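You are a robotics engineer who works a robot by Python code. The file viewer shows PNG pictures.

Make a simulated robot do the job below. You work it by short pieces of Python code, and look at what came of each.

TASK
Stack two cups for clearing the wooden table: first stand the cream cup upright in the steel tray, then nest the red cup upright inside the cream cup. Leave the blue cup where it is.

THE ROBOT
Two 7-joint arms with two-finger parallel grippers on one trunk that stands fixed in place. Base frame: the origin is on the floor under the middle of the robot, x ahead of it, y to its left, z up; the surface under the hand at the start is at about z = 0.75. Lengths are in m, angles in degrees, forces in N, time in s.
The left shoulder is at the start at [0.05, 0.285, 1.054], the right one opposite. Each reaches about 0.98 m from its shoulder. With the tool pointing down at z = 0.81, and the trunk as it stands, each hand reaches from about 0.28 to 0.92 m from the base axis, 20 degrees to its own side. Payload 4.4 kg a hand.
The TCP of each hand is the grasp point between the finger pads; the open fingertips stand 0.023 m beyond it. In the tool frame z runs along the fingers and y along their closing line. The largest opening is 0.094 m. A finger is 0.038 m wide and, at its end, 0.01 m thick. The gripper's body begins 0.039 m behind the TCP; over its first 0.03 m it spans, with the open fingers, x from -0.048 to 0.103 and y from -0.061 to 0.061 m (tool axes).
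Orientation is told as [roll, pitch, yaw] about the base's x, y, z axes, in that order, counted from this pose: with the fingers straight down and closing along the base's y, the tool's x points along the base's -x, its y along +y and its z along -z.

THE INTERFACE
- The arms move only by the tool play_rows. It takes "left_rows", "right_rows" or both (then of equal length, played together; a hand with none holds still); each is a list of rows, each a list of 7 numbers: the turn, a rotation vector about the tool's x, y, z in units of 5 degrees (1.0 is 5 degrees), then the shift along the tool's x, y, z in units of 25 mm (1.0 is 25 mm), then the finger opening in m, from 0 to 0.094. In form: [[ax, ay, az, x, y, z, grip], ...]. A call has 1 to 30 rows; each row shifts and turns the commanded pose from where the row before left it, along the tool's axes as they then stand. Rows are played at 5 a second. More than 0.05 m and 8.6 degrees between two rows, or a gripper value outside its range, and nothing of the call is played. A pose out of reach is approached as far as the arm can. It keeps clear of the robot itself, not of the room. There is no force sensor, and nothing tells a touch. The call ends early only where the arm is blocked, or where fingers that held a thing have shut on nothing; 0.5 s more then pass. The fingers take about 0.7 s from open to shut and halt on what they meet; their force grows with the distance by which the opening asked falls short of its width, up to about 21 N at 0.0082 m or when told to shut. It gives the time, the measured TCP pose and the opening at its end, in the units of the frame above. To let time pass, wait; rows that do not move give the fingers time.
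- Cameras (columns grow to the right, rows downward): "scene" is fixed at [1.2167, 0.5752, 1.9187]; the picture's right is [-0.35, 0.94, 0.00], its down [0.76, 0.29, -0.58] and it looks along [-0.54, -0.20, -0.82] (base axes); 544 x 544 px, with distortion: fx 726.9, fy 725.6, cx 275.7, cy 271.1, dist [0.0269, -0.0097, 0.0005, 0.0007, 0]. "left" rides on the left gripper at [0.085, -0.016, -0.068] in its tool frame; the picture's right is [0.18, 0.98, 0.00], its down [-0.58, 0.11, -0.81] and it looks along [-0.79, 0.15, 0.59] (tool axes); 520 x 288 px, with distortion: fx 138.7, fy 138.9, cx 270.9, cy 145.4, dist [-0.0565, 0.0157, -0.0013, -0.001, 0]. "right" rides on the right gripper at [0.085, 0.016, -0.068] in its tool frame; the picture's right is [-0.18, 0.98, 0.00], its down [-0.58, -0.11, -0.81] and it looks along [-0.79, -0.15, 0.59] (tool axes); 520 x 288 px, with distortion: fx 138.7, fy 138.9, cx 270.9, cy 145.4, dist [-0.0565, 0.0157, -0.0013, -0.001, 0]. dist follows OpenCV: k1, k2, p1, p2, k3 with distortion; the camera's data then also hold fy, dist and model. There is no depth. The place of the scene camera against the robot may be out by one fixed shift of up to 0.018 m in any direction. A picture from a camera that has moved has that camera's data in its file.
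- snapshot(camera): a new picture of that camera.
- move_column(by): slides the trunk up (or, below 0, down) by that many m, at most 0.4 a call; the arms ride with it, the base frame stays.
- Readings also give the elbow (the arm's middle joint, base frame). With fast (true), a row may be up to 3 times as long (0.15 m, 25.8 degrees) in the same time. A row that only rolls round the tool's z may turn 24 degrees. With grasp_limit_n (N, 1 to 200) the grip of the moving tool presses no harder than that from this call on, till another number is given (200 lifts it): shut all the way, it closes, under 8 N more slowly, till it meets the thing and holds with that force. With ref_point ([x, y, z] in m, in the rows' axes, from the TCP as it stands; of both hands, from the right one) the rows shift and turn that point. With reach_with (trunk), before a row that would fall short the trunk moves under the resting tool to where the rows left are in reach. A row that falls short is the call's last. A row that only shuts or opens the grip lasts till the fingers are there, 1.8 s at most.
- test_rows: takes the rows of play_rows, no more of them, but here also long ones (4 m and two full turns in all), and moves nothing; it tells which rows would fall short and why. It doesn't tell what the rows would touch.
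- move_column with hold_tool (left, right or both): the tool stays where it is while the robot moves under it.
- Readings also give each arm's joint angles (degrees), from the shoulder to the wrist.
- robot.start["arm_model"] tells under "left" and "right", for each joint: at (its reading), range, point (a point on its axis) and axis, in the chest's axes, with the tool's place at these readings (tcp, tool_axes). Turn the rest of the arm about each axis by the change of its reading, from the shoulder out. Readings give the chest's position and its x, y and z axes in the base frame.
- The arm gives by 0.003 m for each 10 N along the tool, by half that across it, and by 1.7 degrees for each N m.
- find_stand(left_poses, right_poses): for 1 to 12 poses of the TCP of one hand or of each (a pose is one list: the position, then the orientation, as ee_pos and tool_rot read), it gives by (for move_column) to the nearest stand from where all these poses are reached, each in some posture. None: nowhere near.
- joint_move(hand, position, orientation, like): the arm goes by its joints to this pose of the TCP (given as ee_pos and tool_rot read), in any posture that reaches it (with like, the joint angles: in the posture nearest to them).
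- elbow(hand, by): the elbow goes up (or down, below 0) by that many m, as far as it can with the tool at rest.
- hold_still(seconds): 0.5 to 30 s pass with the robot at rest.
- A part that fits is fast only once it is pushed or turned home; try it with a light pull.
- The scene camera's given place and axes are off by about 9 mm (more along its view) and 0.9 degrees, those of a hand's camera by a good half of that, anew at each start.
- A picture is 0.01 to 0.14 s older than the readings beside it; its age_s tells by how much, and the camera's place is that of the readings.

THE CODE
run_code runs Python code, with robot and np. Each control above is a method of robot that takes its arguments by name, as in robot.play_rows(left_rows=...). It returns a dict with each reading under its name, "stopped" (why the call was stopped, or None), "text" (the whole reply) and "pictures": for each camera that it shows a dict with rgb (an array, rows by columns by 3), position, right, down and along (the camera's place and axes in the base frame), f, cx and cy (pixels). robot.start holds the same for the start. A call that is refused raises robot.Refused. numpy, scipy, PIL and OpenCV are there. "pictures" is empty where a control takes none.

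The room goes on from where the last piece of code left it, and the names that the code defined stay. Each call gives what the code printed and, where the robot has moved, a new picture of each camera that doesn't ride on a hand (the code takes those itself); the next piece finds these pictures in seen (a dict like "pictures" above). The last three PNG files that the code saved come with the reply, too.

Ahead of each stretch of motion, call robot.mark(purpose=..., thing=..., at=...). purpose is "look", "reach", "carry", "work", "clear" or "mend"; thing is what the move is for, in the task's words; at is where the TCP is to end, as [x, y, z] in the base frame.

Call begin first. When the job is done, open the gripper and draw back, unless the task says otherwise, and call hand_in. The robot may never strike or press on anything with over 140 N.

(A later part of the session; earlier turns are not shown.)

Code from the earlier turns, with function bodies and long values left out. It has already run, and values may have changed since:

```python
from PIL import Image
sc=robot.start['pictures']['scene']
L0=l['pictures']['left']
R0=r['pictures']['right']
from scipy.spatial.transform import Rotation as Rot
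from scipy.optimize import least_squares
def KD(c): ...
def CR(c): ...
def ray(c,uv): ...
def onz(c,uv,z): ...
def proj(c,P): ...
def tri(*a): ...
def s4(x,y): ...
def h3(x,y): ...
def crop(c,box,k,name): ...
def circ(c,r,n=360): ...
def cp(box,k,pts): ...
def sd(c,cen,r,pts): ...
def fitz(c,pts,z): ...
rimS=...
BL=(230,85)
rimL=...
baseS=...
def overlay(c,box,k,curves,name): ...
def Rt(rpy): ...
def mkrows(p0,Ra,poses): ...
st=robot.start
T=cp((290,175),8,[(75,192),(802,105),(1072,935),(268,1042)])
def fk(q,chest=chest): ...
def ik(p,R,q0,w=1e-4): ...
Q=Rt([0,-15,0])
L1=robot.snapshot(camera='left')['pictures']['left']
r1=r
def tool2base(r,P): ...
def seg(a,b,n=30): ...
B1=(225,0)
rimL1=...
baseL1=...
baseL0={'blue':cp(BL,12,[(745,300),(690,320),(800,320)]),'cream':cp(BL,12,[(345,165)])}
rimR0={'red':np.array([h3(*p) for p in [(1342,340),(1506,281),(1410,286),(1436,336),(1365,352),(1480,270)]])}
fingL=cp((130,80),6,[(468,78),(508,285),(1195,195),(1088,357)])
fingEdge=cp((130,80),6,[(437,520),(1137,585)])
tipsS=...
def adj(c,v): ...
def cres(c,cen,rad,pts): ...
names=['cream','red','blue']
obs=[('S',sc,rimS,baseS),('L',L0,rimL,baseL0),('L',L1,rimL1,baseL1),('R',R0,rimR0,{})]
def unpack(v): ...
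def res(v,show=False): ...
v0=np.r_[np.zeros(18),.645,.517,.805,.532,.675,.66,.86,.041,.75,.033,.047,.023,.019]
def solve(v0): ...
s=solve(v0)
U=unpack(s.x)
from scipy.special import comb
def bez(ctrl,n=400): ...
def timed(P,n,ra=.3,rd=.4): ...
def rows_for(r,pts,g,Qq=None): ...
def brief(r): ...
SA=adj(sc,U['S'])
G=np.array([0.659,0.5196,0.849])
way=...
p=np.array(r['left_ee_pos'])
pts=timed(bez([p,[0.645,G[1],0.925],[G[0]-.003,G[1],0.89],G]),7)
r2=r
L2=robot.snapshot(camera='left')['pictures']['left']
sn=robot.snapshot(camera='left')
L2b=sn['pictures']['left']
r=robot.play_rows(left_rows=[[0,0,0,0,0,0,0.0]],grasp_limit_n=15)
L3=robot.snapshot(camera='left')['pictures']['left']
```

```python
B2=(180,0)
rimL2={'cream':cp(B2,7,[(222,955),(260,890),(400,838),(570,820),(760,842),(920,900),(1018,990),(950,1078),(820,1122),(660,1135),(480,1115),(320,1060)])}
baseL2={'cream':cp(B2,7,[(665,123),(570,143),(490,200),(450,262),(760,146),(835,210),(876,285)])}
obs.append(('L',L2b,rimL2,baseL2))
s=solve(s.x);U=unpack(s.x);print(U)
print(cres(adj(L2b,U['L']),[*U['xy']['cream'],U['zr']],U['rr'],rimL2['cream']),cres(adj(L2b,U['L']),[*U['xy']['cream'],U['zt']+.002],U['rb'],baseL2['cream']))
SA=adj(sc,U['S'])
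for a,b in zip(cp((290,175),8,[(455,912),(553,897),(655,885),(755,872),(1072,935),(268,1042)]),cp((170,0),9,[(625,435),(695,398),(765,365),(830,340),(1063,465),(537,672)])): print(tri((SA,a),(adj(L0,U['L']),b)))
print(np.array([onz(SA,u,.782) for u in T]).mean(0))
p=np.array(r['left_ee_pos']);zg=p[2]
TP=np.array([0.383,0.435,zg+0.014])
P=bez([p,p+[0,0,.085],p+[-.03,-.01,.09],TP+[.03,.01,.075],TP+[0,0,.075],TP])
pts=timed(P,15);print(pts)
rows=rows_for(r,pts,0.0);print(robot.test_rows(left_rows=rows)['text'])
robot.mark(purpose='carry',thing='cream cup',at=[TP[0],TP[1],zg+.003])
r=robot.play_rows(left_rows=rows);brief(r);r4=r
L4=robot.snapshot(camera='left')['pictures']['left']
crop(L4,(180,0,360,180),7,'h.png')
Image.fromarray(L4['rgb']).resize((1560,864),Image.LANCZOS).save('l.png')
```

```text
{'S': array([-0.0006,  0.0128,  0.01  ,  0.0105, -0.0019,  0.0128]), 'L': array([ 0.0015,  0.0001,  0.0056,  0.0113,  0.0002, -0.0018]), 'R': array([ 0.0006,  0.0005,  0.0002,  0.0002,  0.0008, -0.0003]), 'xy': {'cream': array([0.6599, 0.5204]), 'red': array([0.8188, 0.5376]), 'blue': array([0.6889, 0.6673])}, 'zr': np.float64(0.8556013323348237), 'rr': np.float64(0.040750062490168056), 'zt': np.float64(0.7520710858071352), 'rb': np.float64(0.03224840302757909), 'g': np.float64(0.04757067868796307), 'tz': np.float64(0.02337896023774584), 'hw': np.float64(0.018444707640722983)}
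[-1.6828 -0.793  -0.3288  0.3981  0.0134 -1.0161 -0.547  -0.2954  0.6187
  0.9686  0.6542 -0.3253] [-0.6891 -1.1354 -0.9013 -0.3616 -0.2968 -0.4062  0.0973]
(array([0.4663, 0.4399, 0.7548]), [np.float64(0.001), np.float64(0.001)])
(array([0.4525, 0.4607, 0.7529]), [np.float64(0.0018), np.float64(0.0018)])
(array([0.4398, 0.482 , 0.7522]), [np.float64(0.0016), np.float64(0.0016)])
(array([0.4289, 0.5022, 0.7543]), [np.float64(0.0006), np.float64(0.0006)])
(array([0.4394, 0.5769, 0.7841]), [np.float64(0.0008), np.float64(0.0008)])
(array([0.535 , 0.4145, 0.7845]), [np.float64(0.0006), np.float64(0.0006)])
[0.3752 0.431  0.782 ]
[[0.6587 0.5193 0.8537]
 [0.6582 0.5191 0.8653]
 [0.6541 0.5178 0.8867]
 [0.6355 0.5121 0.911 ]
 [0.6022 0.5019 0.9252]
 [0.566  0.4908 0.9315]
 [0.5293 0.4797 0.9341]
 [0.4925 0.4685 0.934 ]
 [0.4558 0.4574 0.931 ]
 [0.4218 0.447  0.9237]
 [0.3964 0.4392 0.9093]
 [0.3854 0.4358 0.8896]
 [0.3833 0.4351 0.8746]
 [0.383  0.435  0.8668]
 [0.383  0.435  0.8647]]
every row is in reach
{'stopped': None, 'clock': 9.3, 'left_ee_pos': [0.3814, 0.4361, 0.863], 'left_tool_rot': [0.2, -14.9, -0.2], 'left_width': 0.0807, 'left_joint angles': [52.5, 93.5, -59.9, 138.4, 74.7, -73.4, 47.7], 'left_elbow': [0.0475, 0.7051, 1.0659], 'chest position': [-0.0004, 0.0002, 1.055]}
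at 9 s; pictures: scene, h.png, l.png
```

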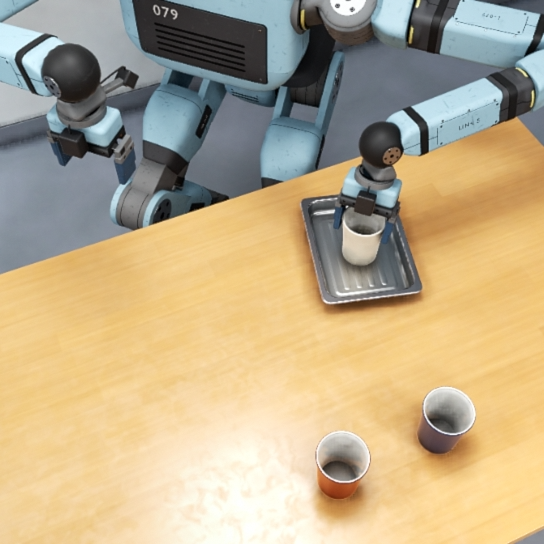

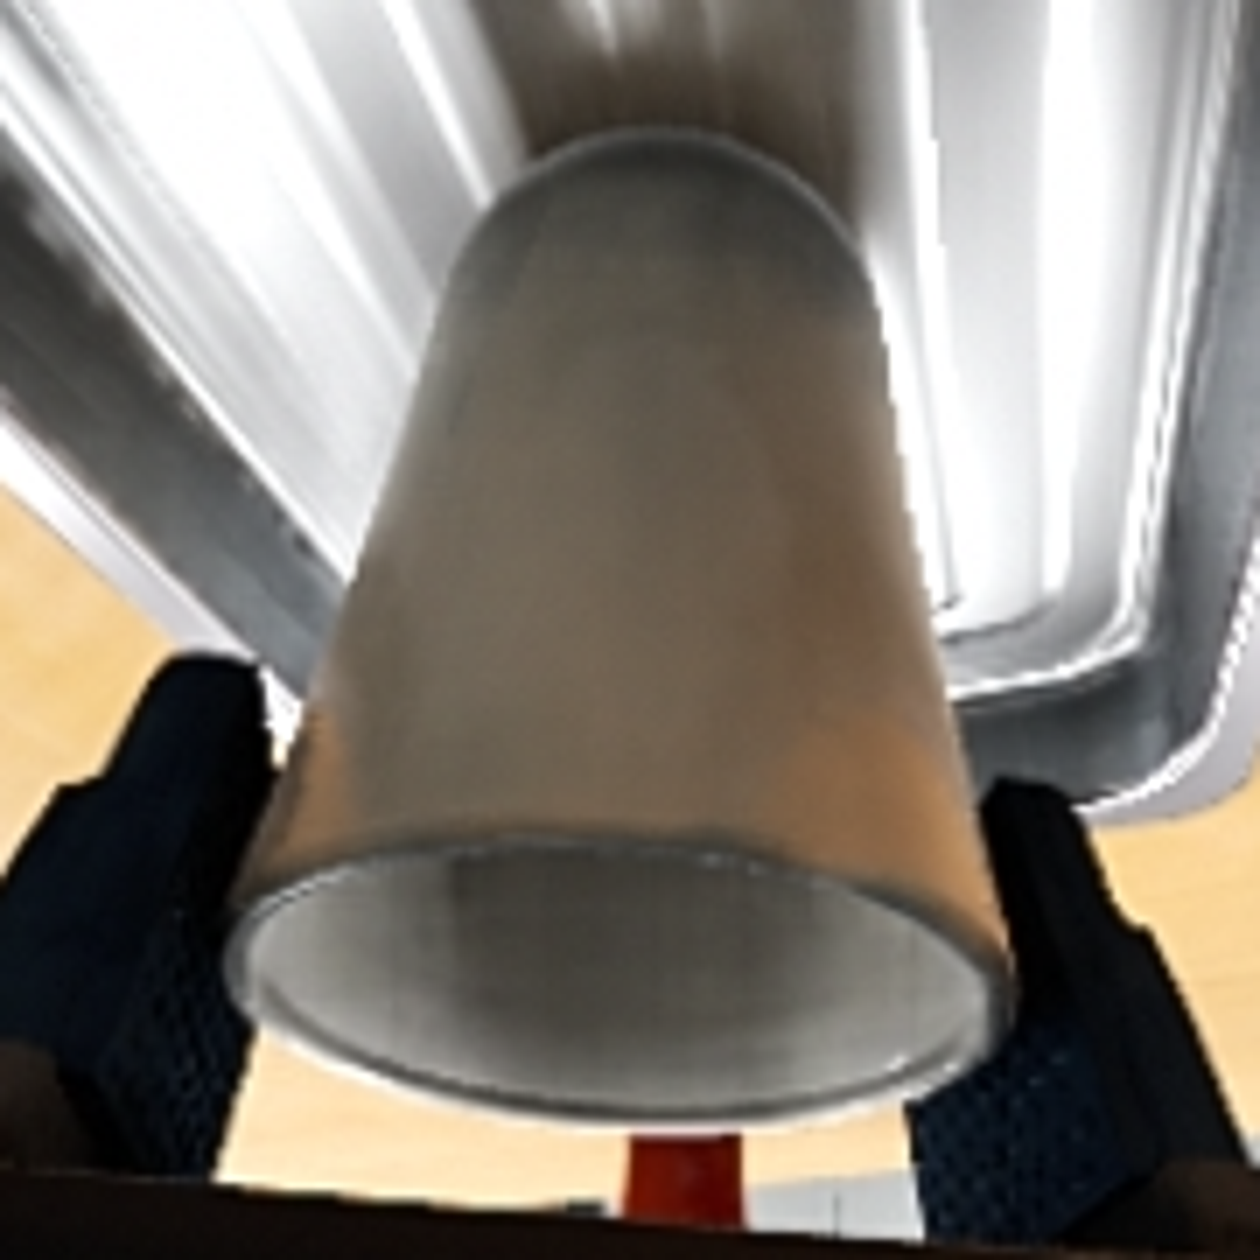

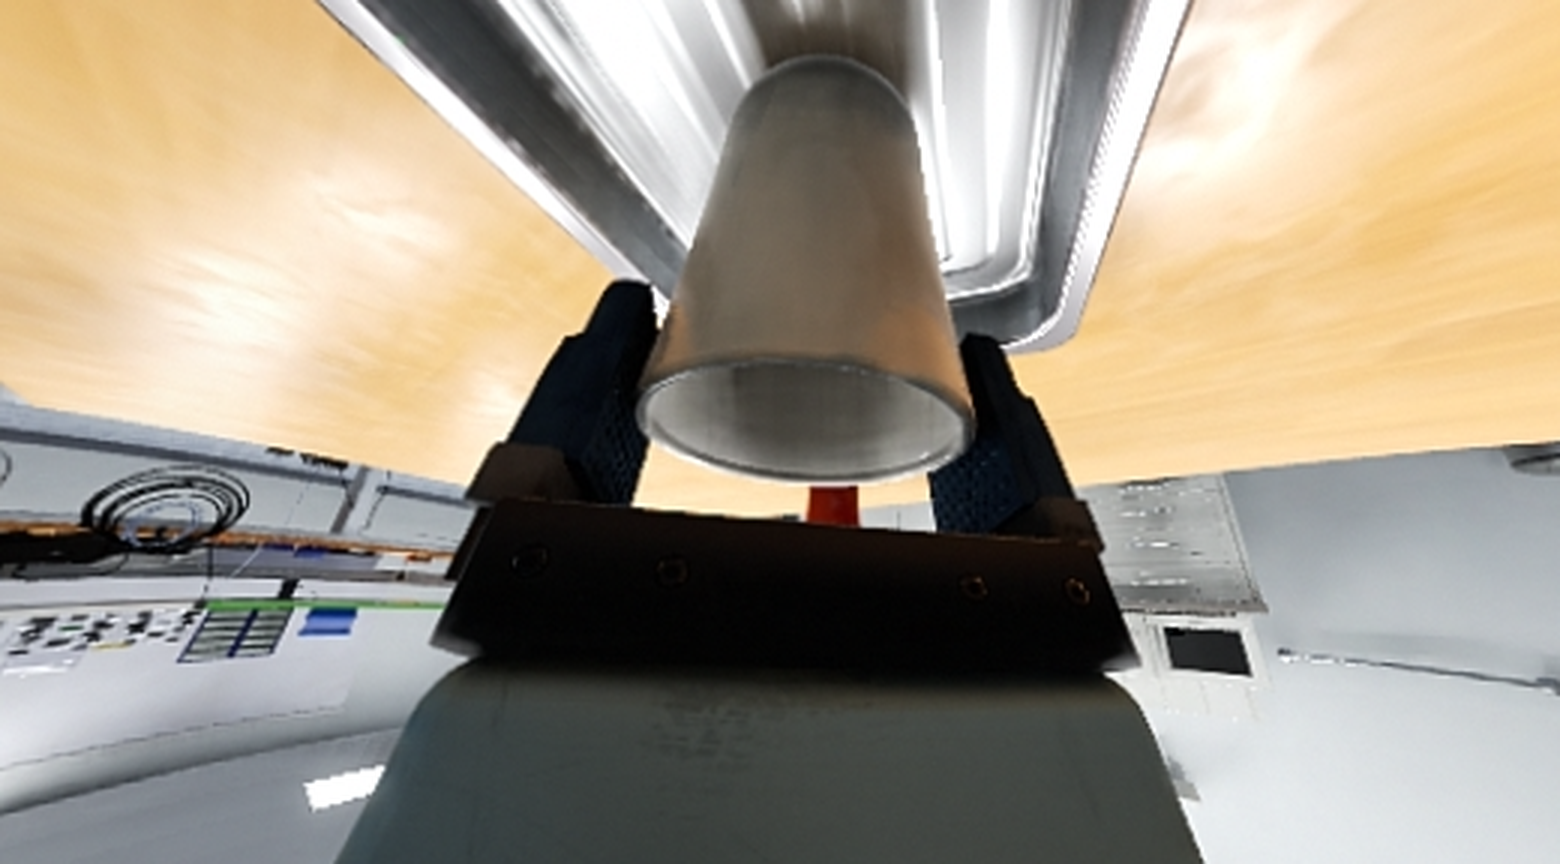

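```python
def relrows(pts,g,p0):
    gs=g if hasattr(g,'__len__') else [g]*len(pts)
    return mkrows(p0,Q,[(p,Q,gg) for p,gg in zip(pts,gs)])
r=robot.play_rows(left_rows=relrows([[0,0,-.005],[0,0,-.0085],[0,0,-.0105]],0.0,[0,0,0]));brief(r);r5=r
L5=robot.snapshot(camera='left')['pictures']['left'];print(L5['position'],L4['position'])
crop(L5,(180,0,360,180),7,'h.png')
crop(seen['scene'],(290,175,435,320),8,'a.png')
```

```text
{'stopped': None, 'clock': 10.3, 'left_ee_pos': [0.3828, 0.4346, 0.8528], 'left_tool_rot': [0.2, -14.9, -0.2], 'left_width': 0.0807, 'left_joint angles': [51.5, 93.3, -60.8, 138.1, 73.2, -72.2, 48.0], 'left_elbow': [0.0516, 0.7072, 1.0669], 'chest position': [-0.0006, 0.0002, 1.055]}
[0.2825 0.4191 0.8963] [0.281  0.4195 0.9079]
at 10 s; pictures: scene, h.png, a.png
```

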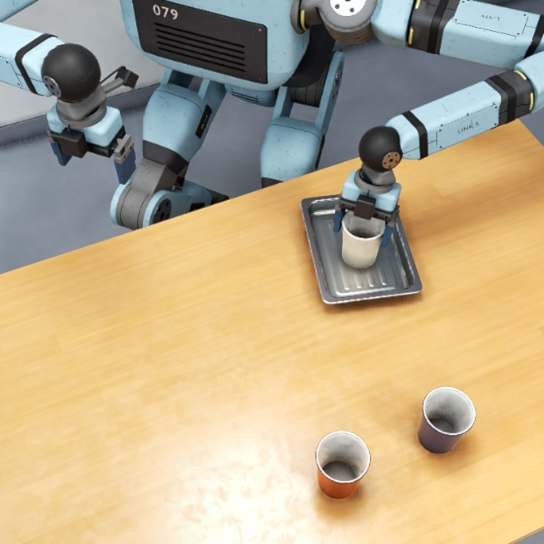

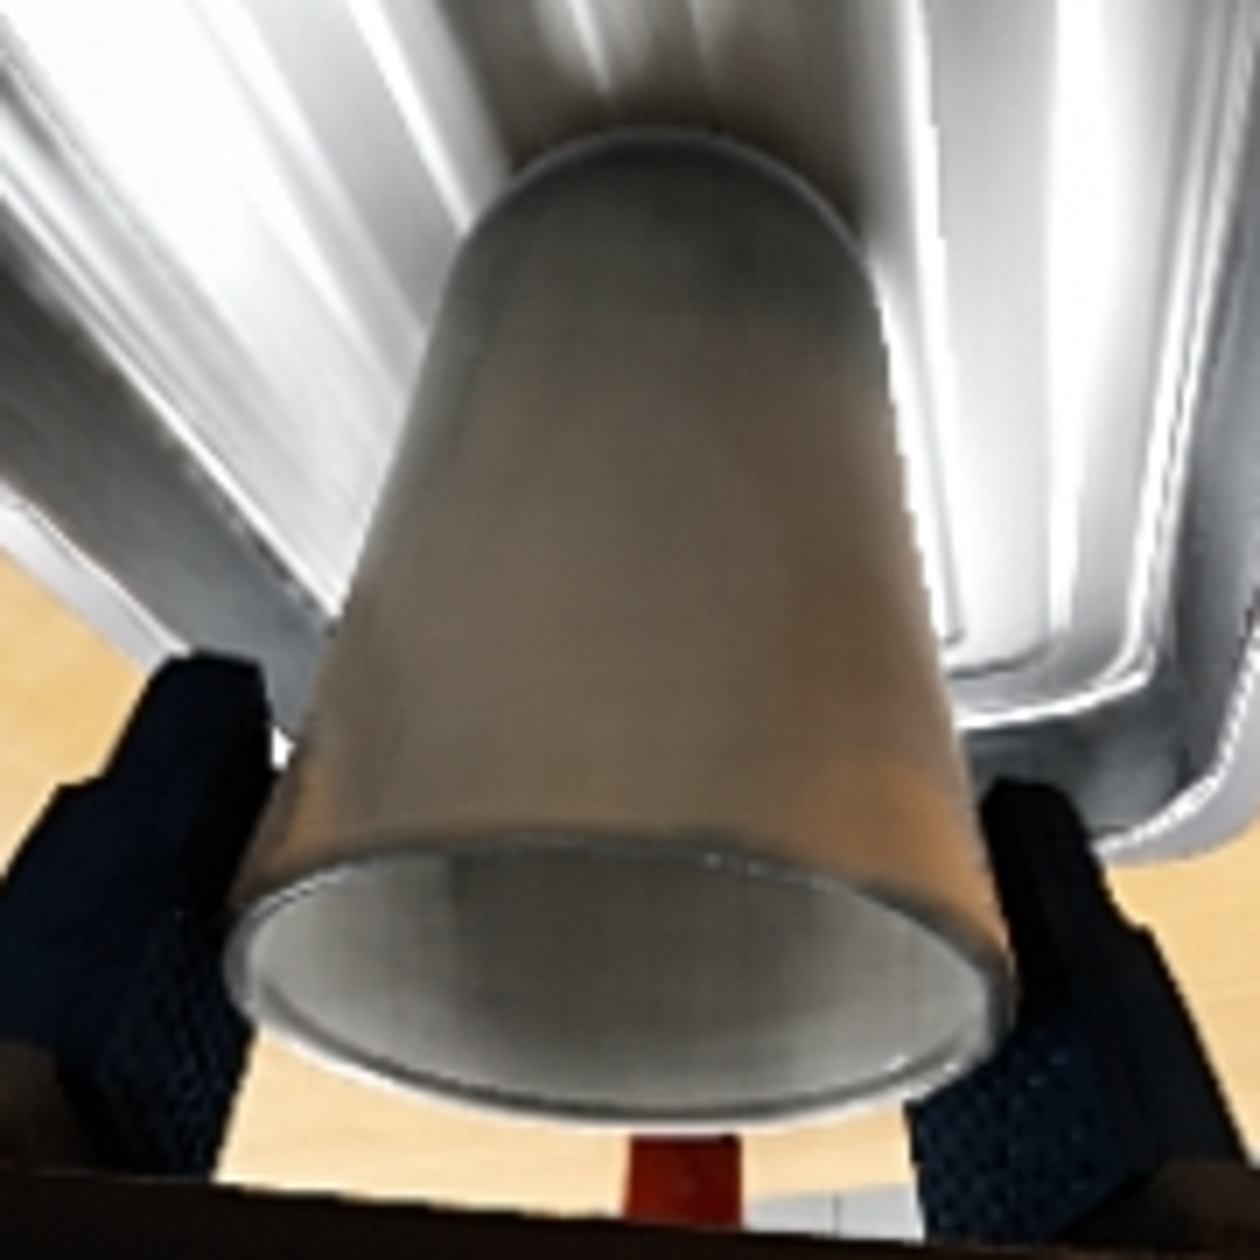

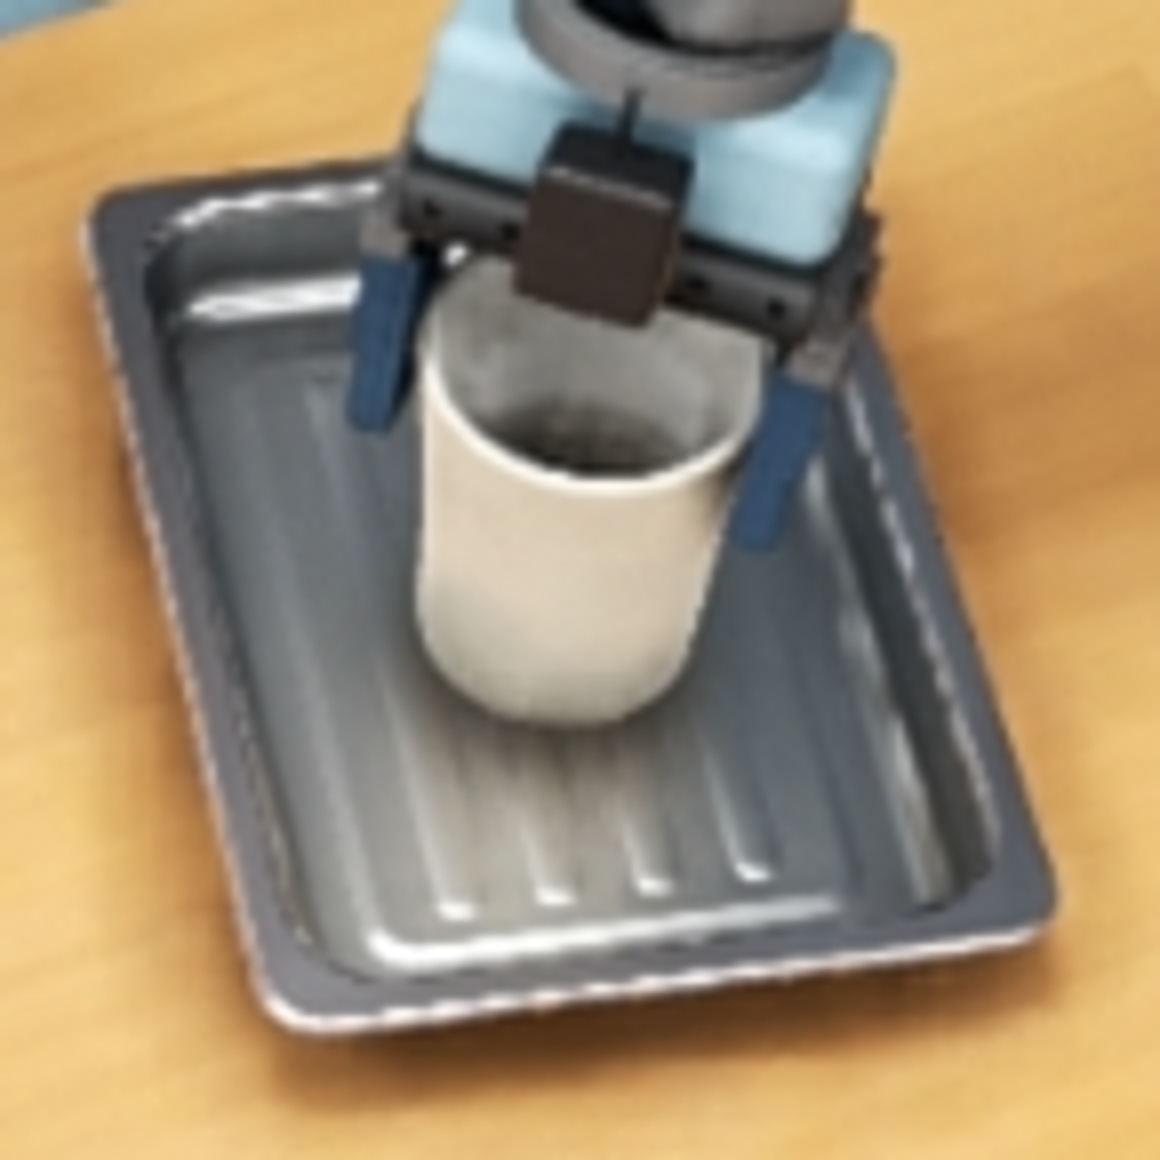

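```python
p=np.array(r['left_ee_pos'])
robot.mark(purpose='clear',thing='cream cup',at=[p[0],p[1],0.92])
r=robot.play_rows(left_rows=[[0,0,0,0,0,0,0.094]]);brief(r);r6=r
L6=robot.snapshot(camera='left')['pictures']['left'];print(L6['position'])
crop(L6,(180,0,360,180),7,'h.png')
p=np.array(r['left_ee_pos'])
GR=np.array([0.818,0.537,0.8535])
PR=GR+[-.012,0,.062]
P=bez([p,p+[0,0,.09],p+[0,0,.11],p+[.12,.03,.10],PR+[-.1,-.02,.03],PR+[-.02,0,.03],PR])
pts=timed(P,18,.25,.35);print(pts, np.linalg.norm(np.diff(pts,axis=0),axis=1).max())
ext=[GR,GR+[-.01,0,.06],(0.5,0.46,1.0),(0.383,0.435,.99),(0.383,0.435,.88),(0.383,0.435,1.0)]
print(robot.test_rows(left_rows=relrows(list(pts)+ext,.094,p))['text'])
```

```text
{'stopped': None, 'clock': 10.9, 'left_ee_pos': [0.3836, 0.4358, 0.8533], 'left_tool_rot': [0.1, -14.9, -0.2], 'left_width': 0.0938, 'left_joint angles': [51.4, 93.3, -60.9, 138.1, 73.1, -72.0, 48.1], 'left_elbow': [0.0516, 0.7072, 1.0669], 'chest position': [-0.0006, 0.0001, 1.055]}
[0.2813 0.4201 0.8944]
[[0.3836 0.4358 0.8565]
 [0.3837 0.4358 0.8685]
 [0.3849 0.4361 0.8914]
 [0.3959 0.4389 0.9219]
 [0.4287 0.4471 0.941 ]
 [0.467  0.4567 0.9475]
 [0.5059 0.4665 0.9497]
 [0.5448 0.4762 0.95  ]
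 [0.5837 0.4859 0.9492]
 [0.6226 0.4956 0.9478]
 [0.6614 0.5052 0.9457]
 [0.7001 0.5147 0.9429]
 [0.7355 0.5231 0.9393]
 [0.7647 0.5298 0.9347]
 [0.7862 0.5343 0.929 ]
 [0.7993 0.5365 0.9223]
 [0.8048 0.537  0.9171]
 [0.806  0.537  0.9155]] 0.040104093140709986
every row is in reach
at 11 s; pictures: scene, h.png
```

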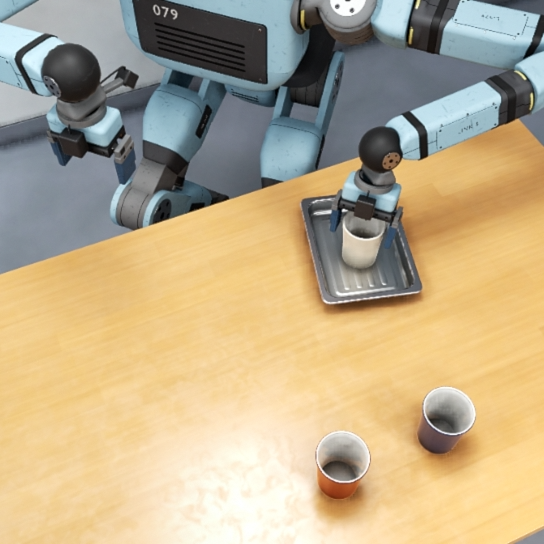

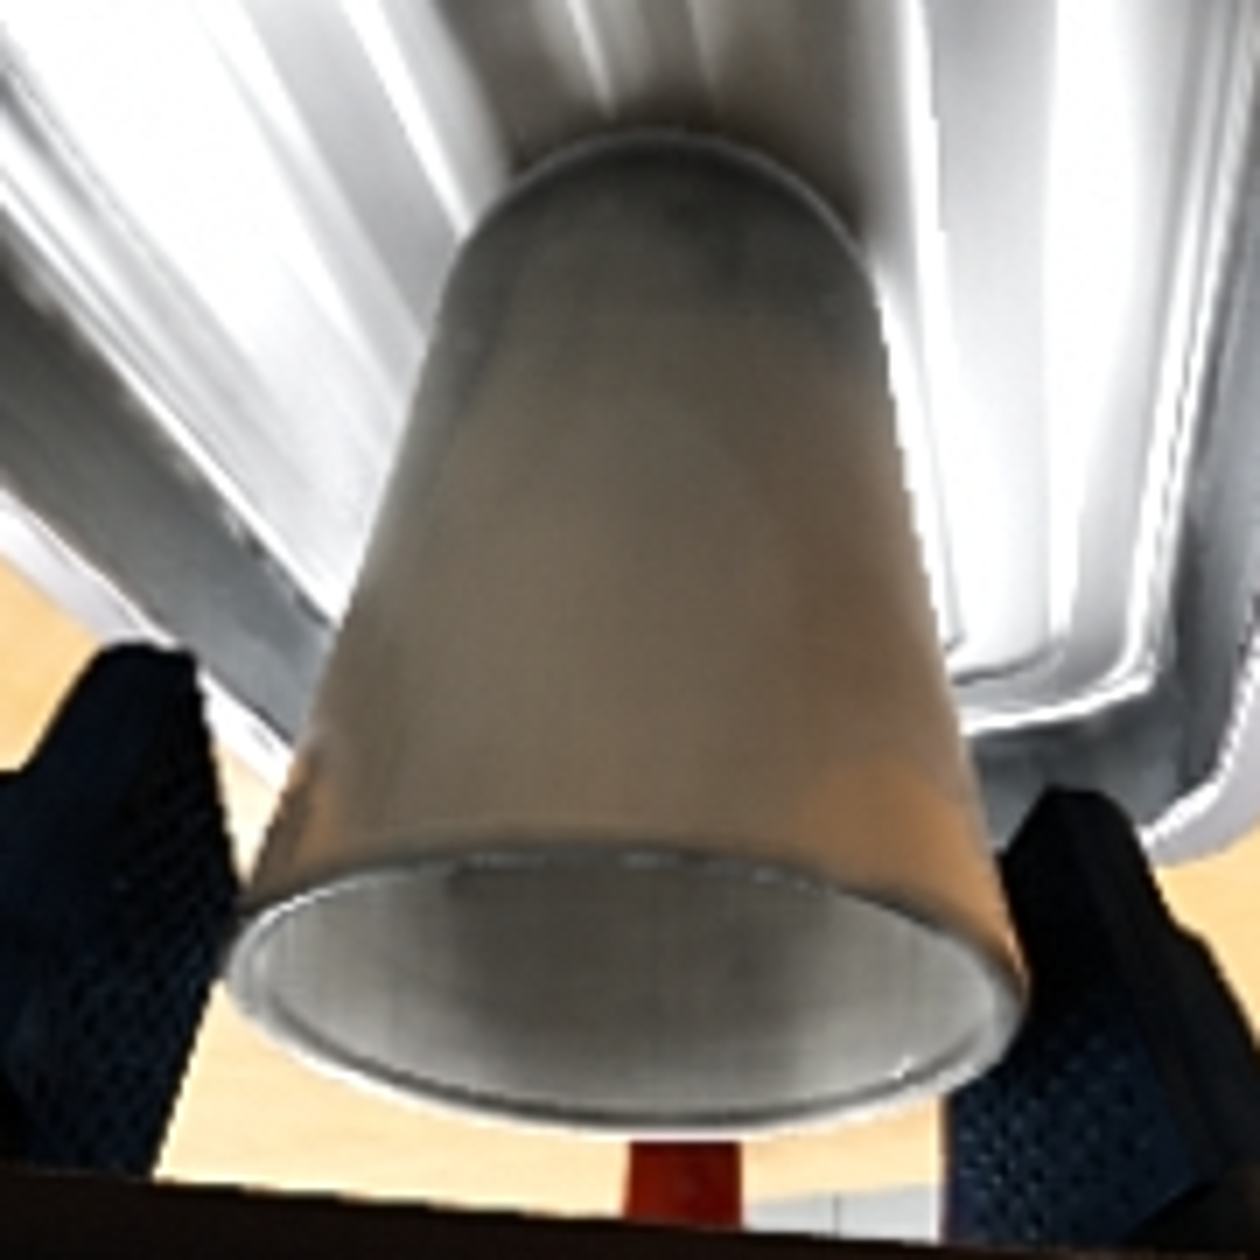

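```python
CT=(np.array(r5['left_ee_pos'])+np.array(r6['left_ee_pos']))/2
cmd=np.array([0.3830,0.4354,0.8525])
robot.mark(purpose='reach',thing='red cup',at=GR.tolist())
r=robot.play_rows(left_rows=relrows(pts,.094,cmd));brief(r);r7=r;cmd=pts[-1].copy()
L7=robot.snapshot(camera='left')['pictures']['left'];print(L7['position'])
overlay(adj(L7,U['L']),(180,0,360,180),7,[circ([*U['xy']['red'],U['zr']],U['rr'],60),circ([*U['xy']['red'],U['zt']+.002],U['rb'],60)],'l.png')
```

```text
{'stopped': None, 'clock': 14.9, 'left_ee_pos': [0.8054, 0.5362, 0.9144], 'left_tool_rot': [0.1, -14.9, -0.2], 'left_width': 0.0938, 'left_joint angles': [77.9, 41.5, -58.5, 51.1, 66.5, -87.2, 4.5], 'left_elbow': [0.3728, 0.5514, 0.992], 'chest position': [-0.0005, 0.0001, 1.0549]}
[0.7053 0.5206 0.9584]
at 15 s; pictures: scene, l.png
```

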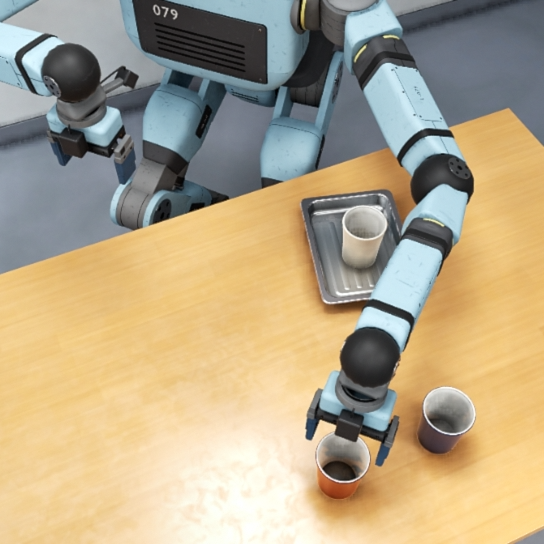

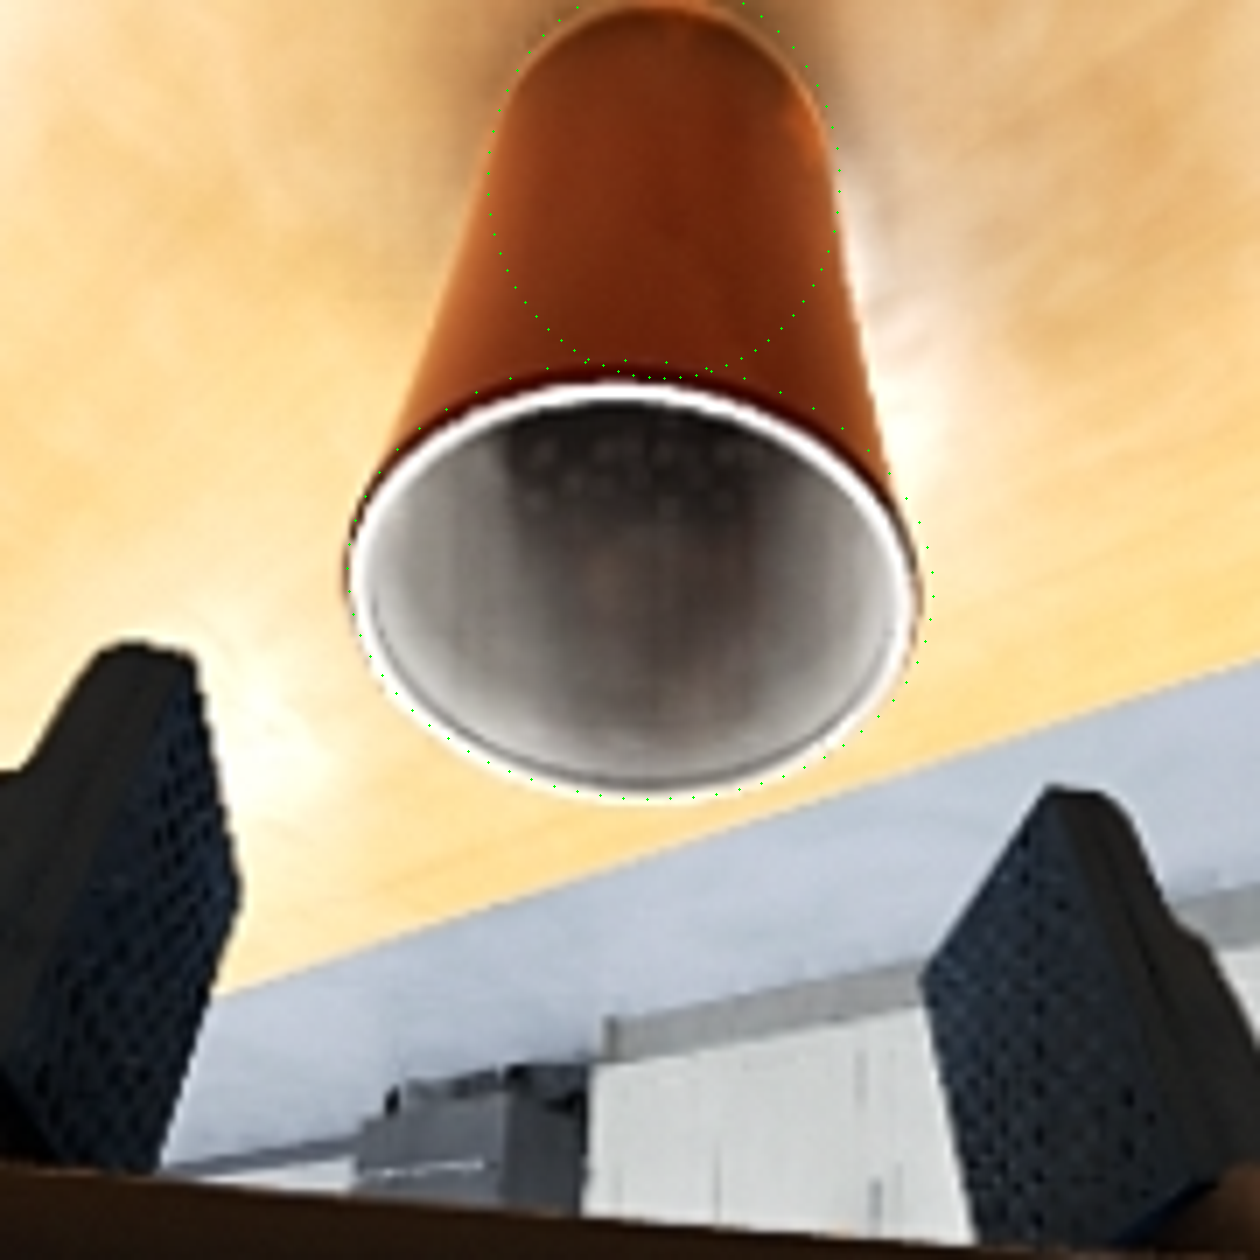

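```python
S7=seen['scene']
GR=np.array([0.8195,0.5366,0.859])
pts=timed(bez([cmd,[GR[0]-.004,GR[1],0.895],GR]),5)
robot.mark(purpose='reach',thing='red cup',at=GR.tolist())
r=robot.play_rows(left_rows=relrows(pts,.094,cmd));brief(r);r8=r;cmd=pts[-1].copy()
assert r['stopped'] is None and np.linalg.norm(np.array(r['left_ee_pos'])-GR)<0.004
L8=robot.snapshot(camera='left')['pictures']['left']
r=robot.play_rows(left_rows=[[0,0,0,0,0,0,0.0]],grasp_limit_n=15);brief(r);r9=r
L9=robot.snapshot(camera='left')['pictures']['left']
crop(L8,(180,0,360,180),7,'l.png');crop(L9,(180,0,360,180),7,'h.png')
overlay(adj(S7,U['S']),(320,190,410,280),12,[circ([CT[0]+.001,CT[1]+.001,U['zr']+.0025],U['rr'],60),circ([CT[0]+.001,CT[1]+.001,U['zt']+.0045],U['rb'],60)],'a.png')
```

```text
{'stopped': None, 'clock': 16.2, 'left_ee_pos': [0.8191, 0.536, 0.8589], 'left_tool_rot': [0.2, -14.9, -0.2], 'left_width': 0.0938, 'left_joint angles': [75.4, 39.0, -60.3, 46.0, 66.8, -81.5, 2.6], 'left_elbow': [0.3775, 0.5383, 0.9755], 'chest position': [-0.0006, 0.0002, 1.0553]}
{'stopped': None, 'clock': 17.5, 'left_ee_pos': [0.819, 0.5362, 0.8592], 'left_tool_rot': [0.1, -14.9, -0.2], 'left_width': 0.0814, 'left_joint angles': [75.4, 39.1, -60.2, 46.1, 66.8, -81.4, 2.6], 'left_elbow': [0.3775, 0.5367, 0.9778], 'chest position': [-0.0006, 0.0001, 1.0553]}
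at 18 s; pictures: scene, l.png, h.png, a.png
```

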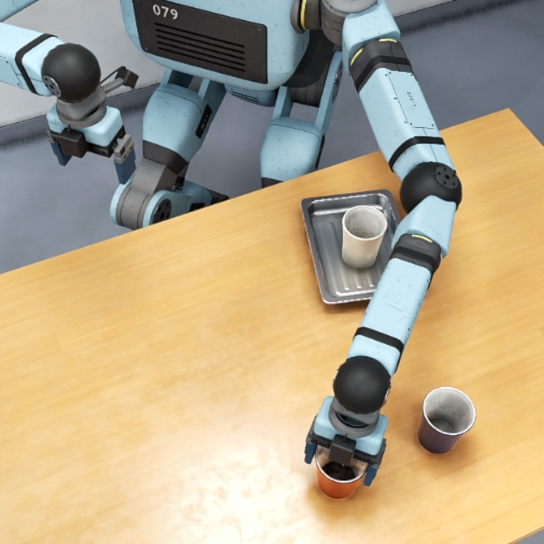

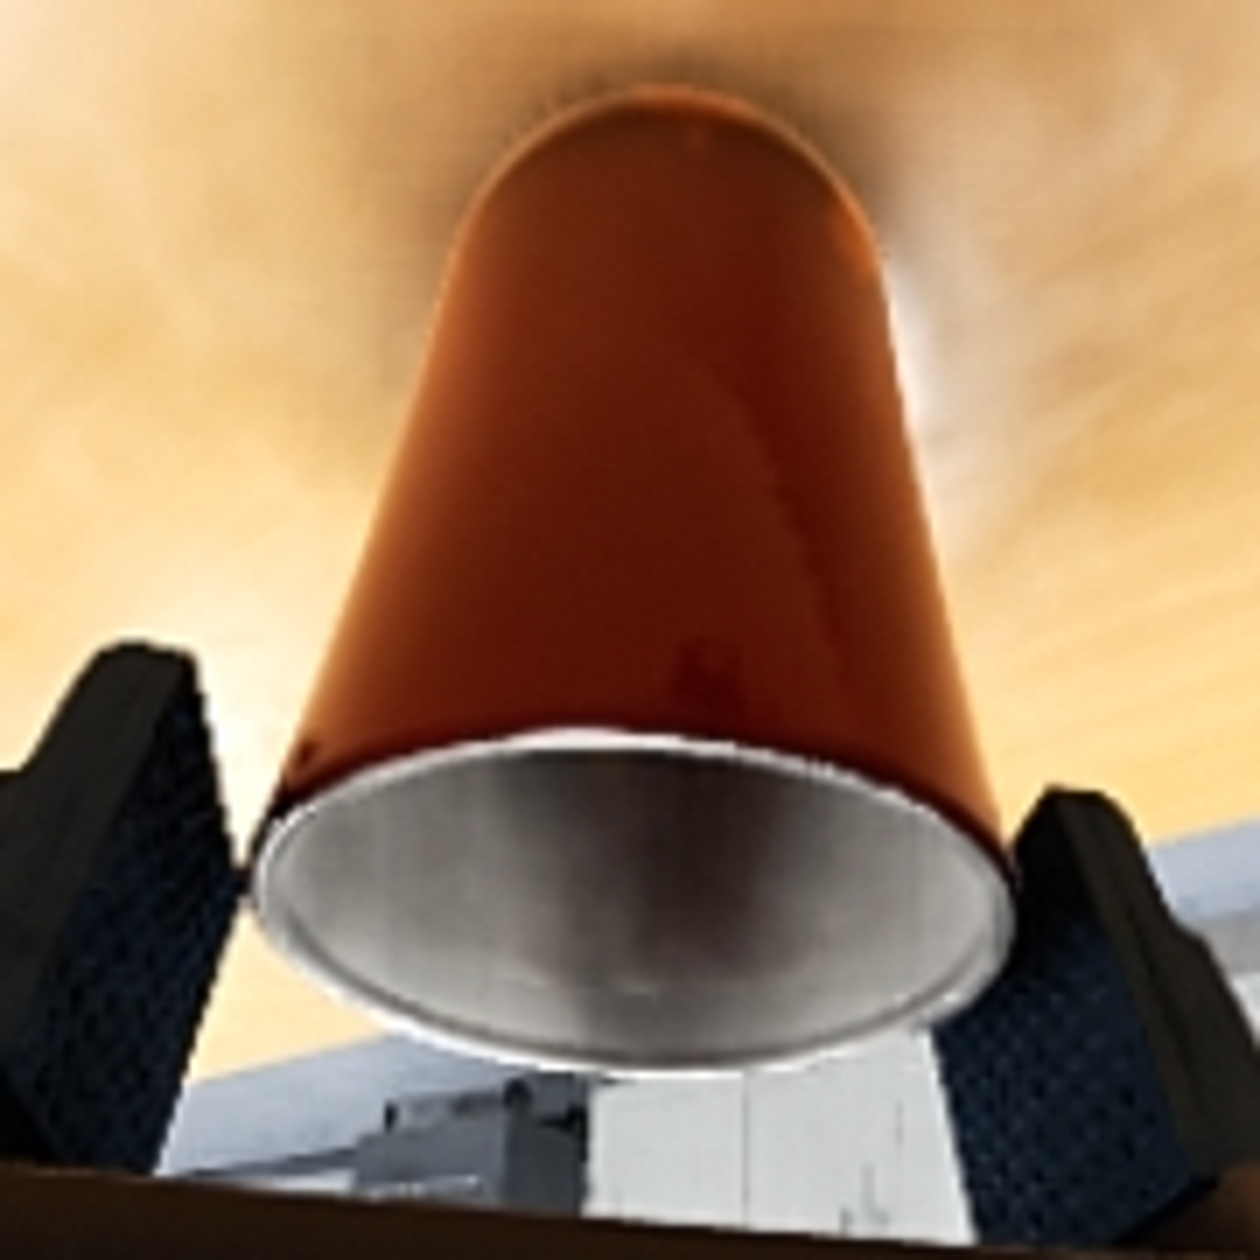

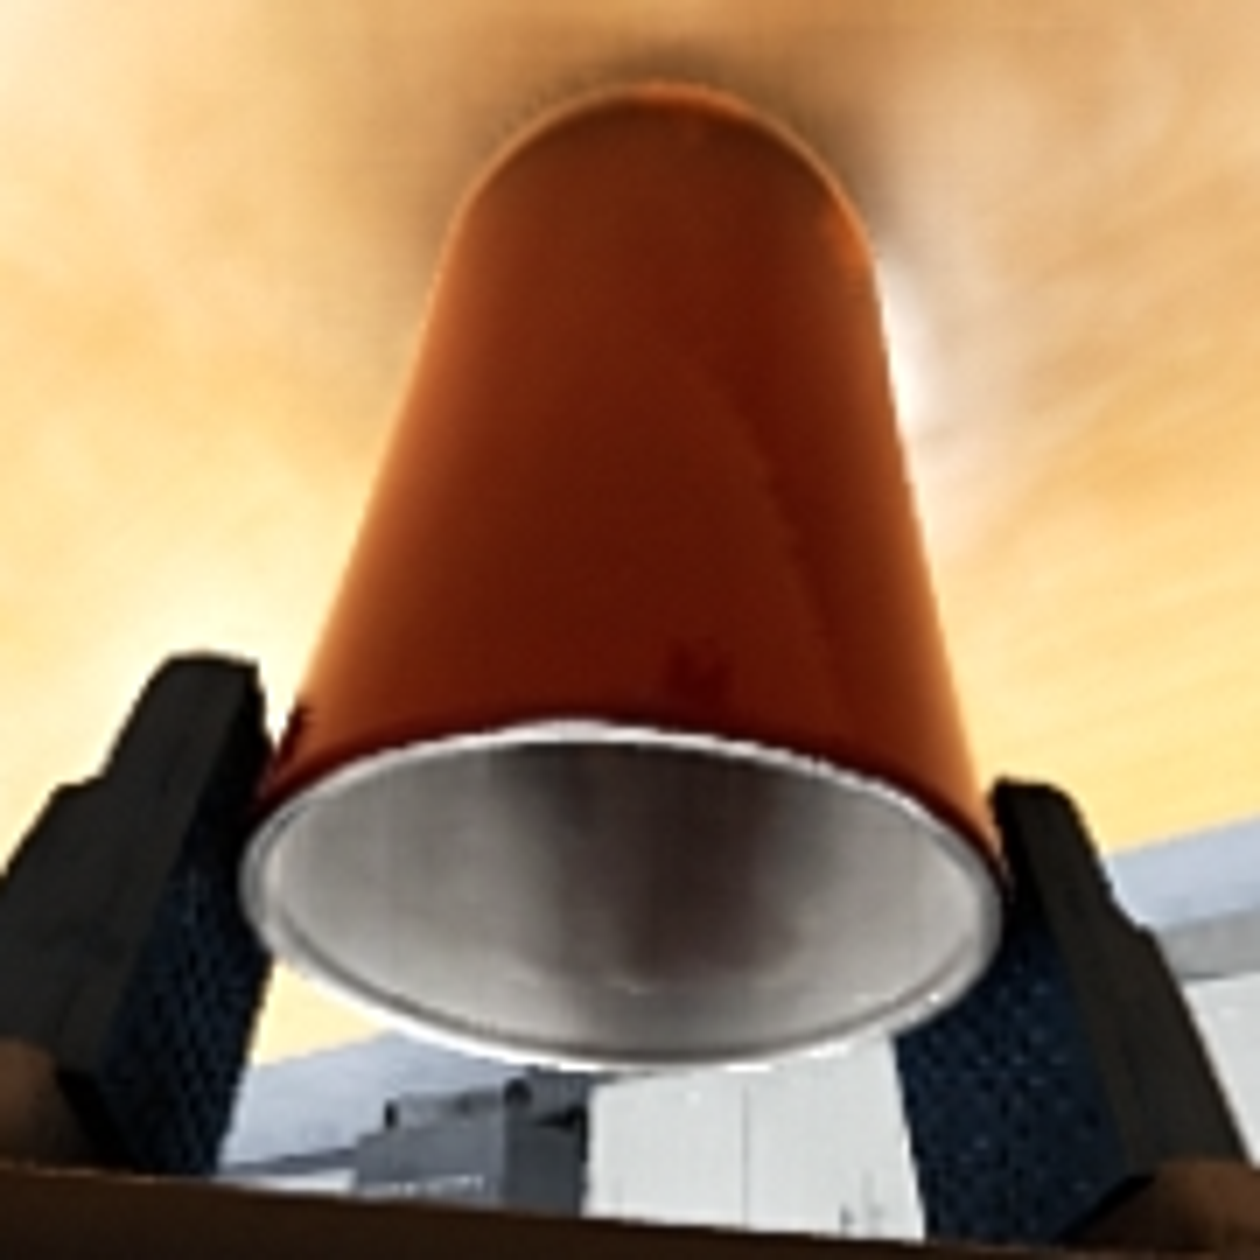

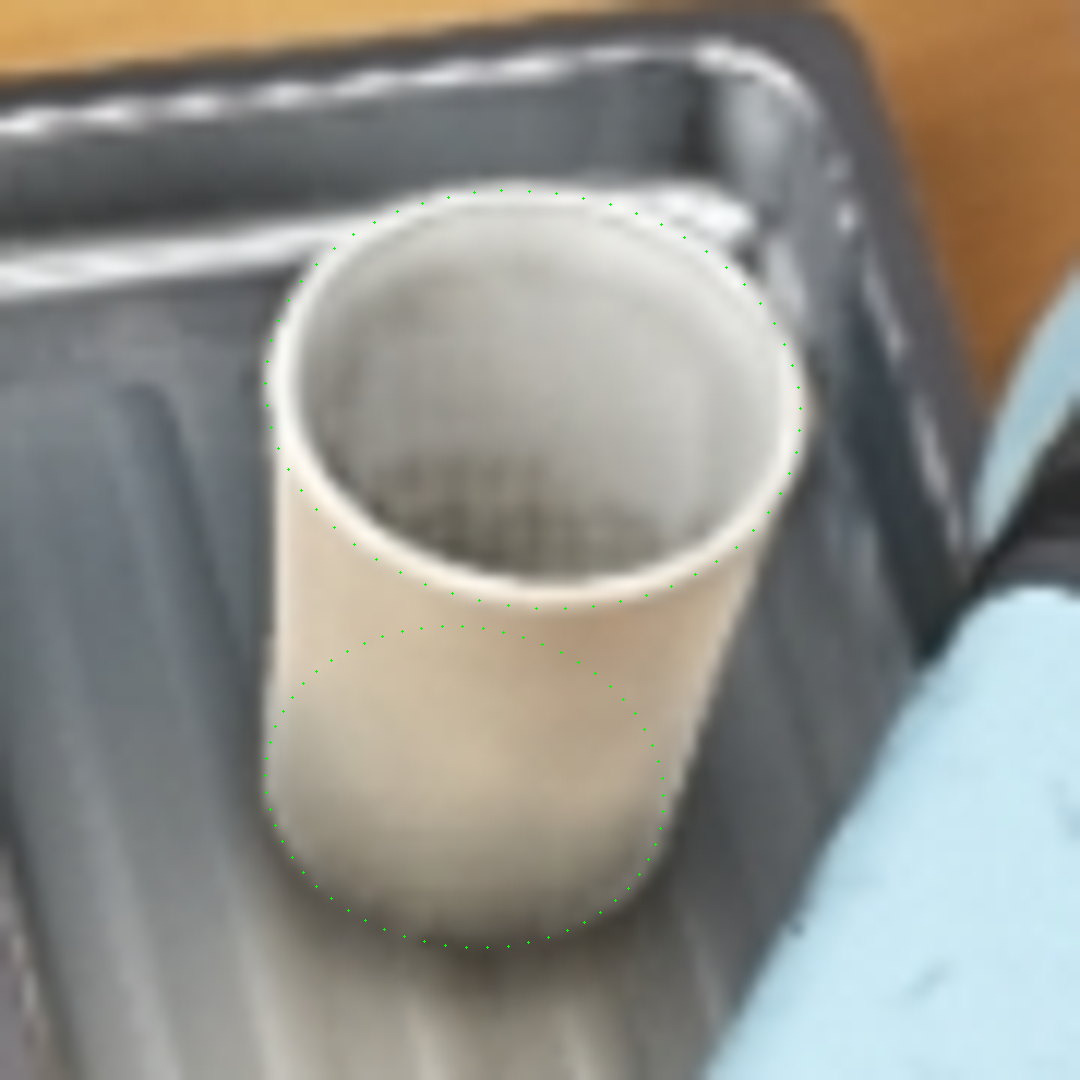

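```python
rim9=cp(B2,7,[(238,875),(275,800),(400,742),(580,712),(760,738),(915,800),(1006,905),(950,1003),(820,1058),(670,1074),(480,1052),(320,988)])
base9=cp(B2,7,[(665,80),(570,103),(490,168),(455,225),(760,108),(835,185),(870,250)])
rim6=cp(B2,7,[(224,968),(260,903),(400,850),(570,832),(760,852),(920,908),(1028,1003),(950,1088),(820,1128),(660,1141),(480,1123),(320,1070)])
def fitc(c,pts,rad,x0):
    s=least_squares(lambda v:cres(c,v,rad,pts),x0,x_scale=.003);return s.x,np.abs(s.fun).max()
CAM=adj(L2b,U['L']);pc=np.array(r2['left_ee_pos'])   # one camera pose for in-hand comparisons
for n,pp,rad in [('cream2',rimL2['cream'],U['rr']),('cream6',rim6,U['rr']),('red',rim9,U['rr'])]:
    x,e=fitc(CAM,pp,rad,pc);print(n,x-pc,e)
print('base',fitz(CAM,baseL2['cream'],.754)[0]-[*pc[:2],0],fitz(CAM,base9,.754-.0083)[0]-[*pc[:2],0])
H=np.array([0.3830,0.4354,0.984])
P=bez([cmd,cmd+[0,0,.09],cmd+[-.08,-.02,.15],H+[.12,.03,.045],H+[0,0,.06],H])
pts=timed(P,20,.28,.38);print(pts,np.linalg.norm(np.diff(pts,axis=0),axis=1).max())
rows=relrows(pts,0.0,cmd)
t=robot.test_rows(left_rows=relrows(list(pts)+[H-[0,0,.05],H-[0,0,.105]],0.0,cmd))['text'];print(t)
assert 'every row' in t
robot.mark(purpose='carry',thing='red cup',at=[H[0],H[1],0.89])
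r=robot.play_rows(left_rows=rows);brief(r);r10=r;cmd=pts[-1].copy()
L10=robot.snapshot(camera='left')['pictures']['left']
crop(L10,(180,0,360,180),7,'h.png')
S10=robot.snapshot(camera='scene')['pictures']['scene']
crop(S10,(310,140,430,290),8,'a.png')
```

```text
cream2 [0.0022 0.0017 0.0045] 1.031172834540821
cream6 [0.0017 0.0021 0.0056] 0.9432218779025846
red [ 0.0024  0.0015 -0.0046] 1.0985552375028962
base [0.002  0.0017 0.0324] [0.0014 0.0011 0.0318]
[[0.8195 0.5366 0.8614]
 [0.819  0.5365 0.8704]
 [0.8158 0.5357 0.8874]
 [0.8055 0.5332 0.9112]
 [0.7838 0.5281 0.9366]
 [0.7525 0.5209 0.9588]
 [0.7174 0.5128 0.9757]
 [0.6808 0.5044 0.9889]
 [0.6433 0.4959 0.9993]
 [0.6053 0.4872 1.0075]
 [0.567  0.4784 1.014 ]
 [0.5284 0.4696 1.0186]
 [0.4902 0.4607 1.0212]
 [0.4555 0.4527 1.0213]
 [0.4259 0.4457 1.0183]
 [0.4031 0.4403 1.0118]
 [0.3889 0.4369 1.0017]
 [0.3839 0.4356 0.9915]
 [0.383  0.4354 0.9856]
 [0.383  0.4354 0.984 ]] 0.03983693800185198
every row is in reach
{'stopped': None, 'clock': 21.8, 'left_ee_pos': [0.3833, 0.4354, 0.984], 'left_tool_rot': [0.2, -14.9, -0.2], 'left_width': 0.0814, 'left_joint angles': [64.6, 91.9, -48.5, 136.9, 91.7, -90.1, 45.3], 'left_elbow': [0.0577, 0.7046, 1.0627], 'chest position': [-0.0008, -0.0008, 1.0542]}
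at 22 s; pictures: scene, h.png, a.png
```

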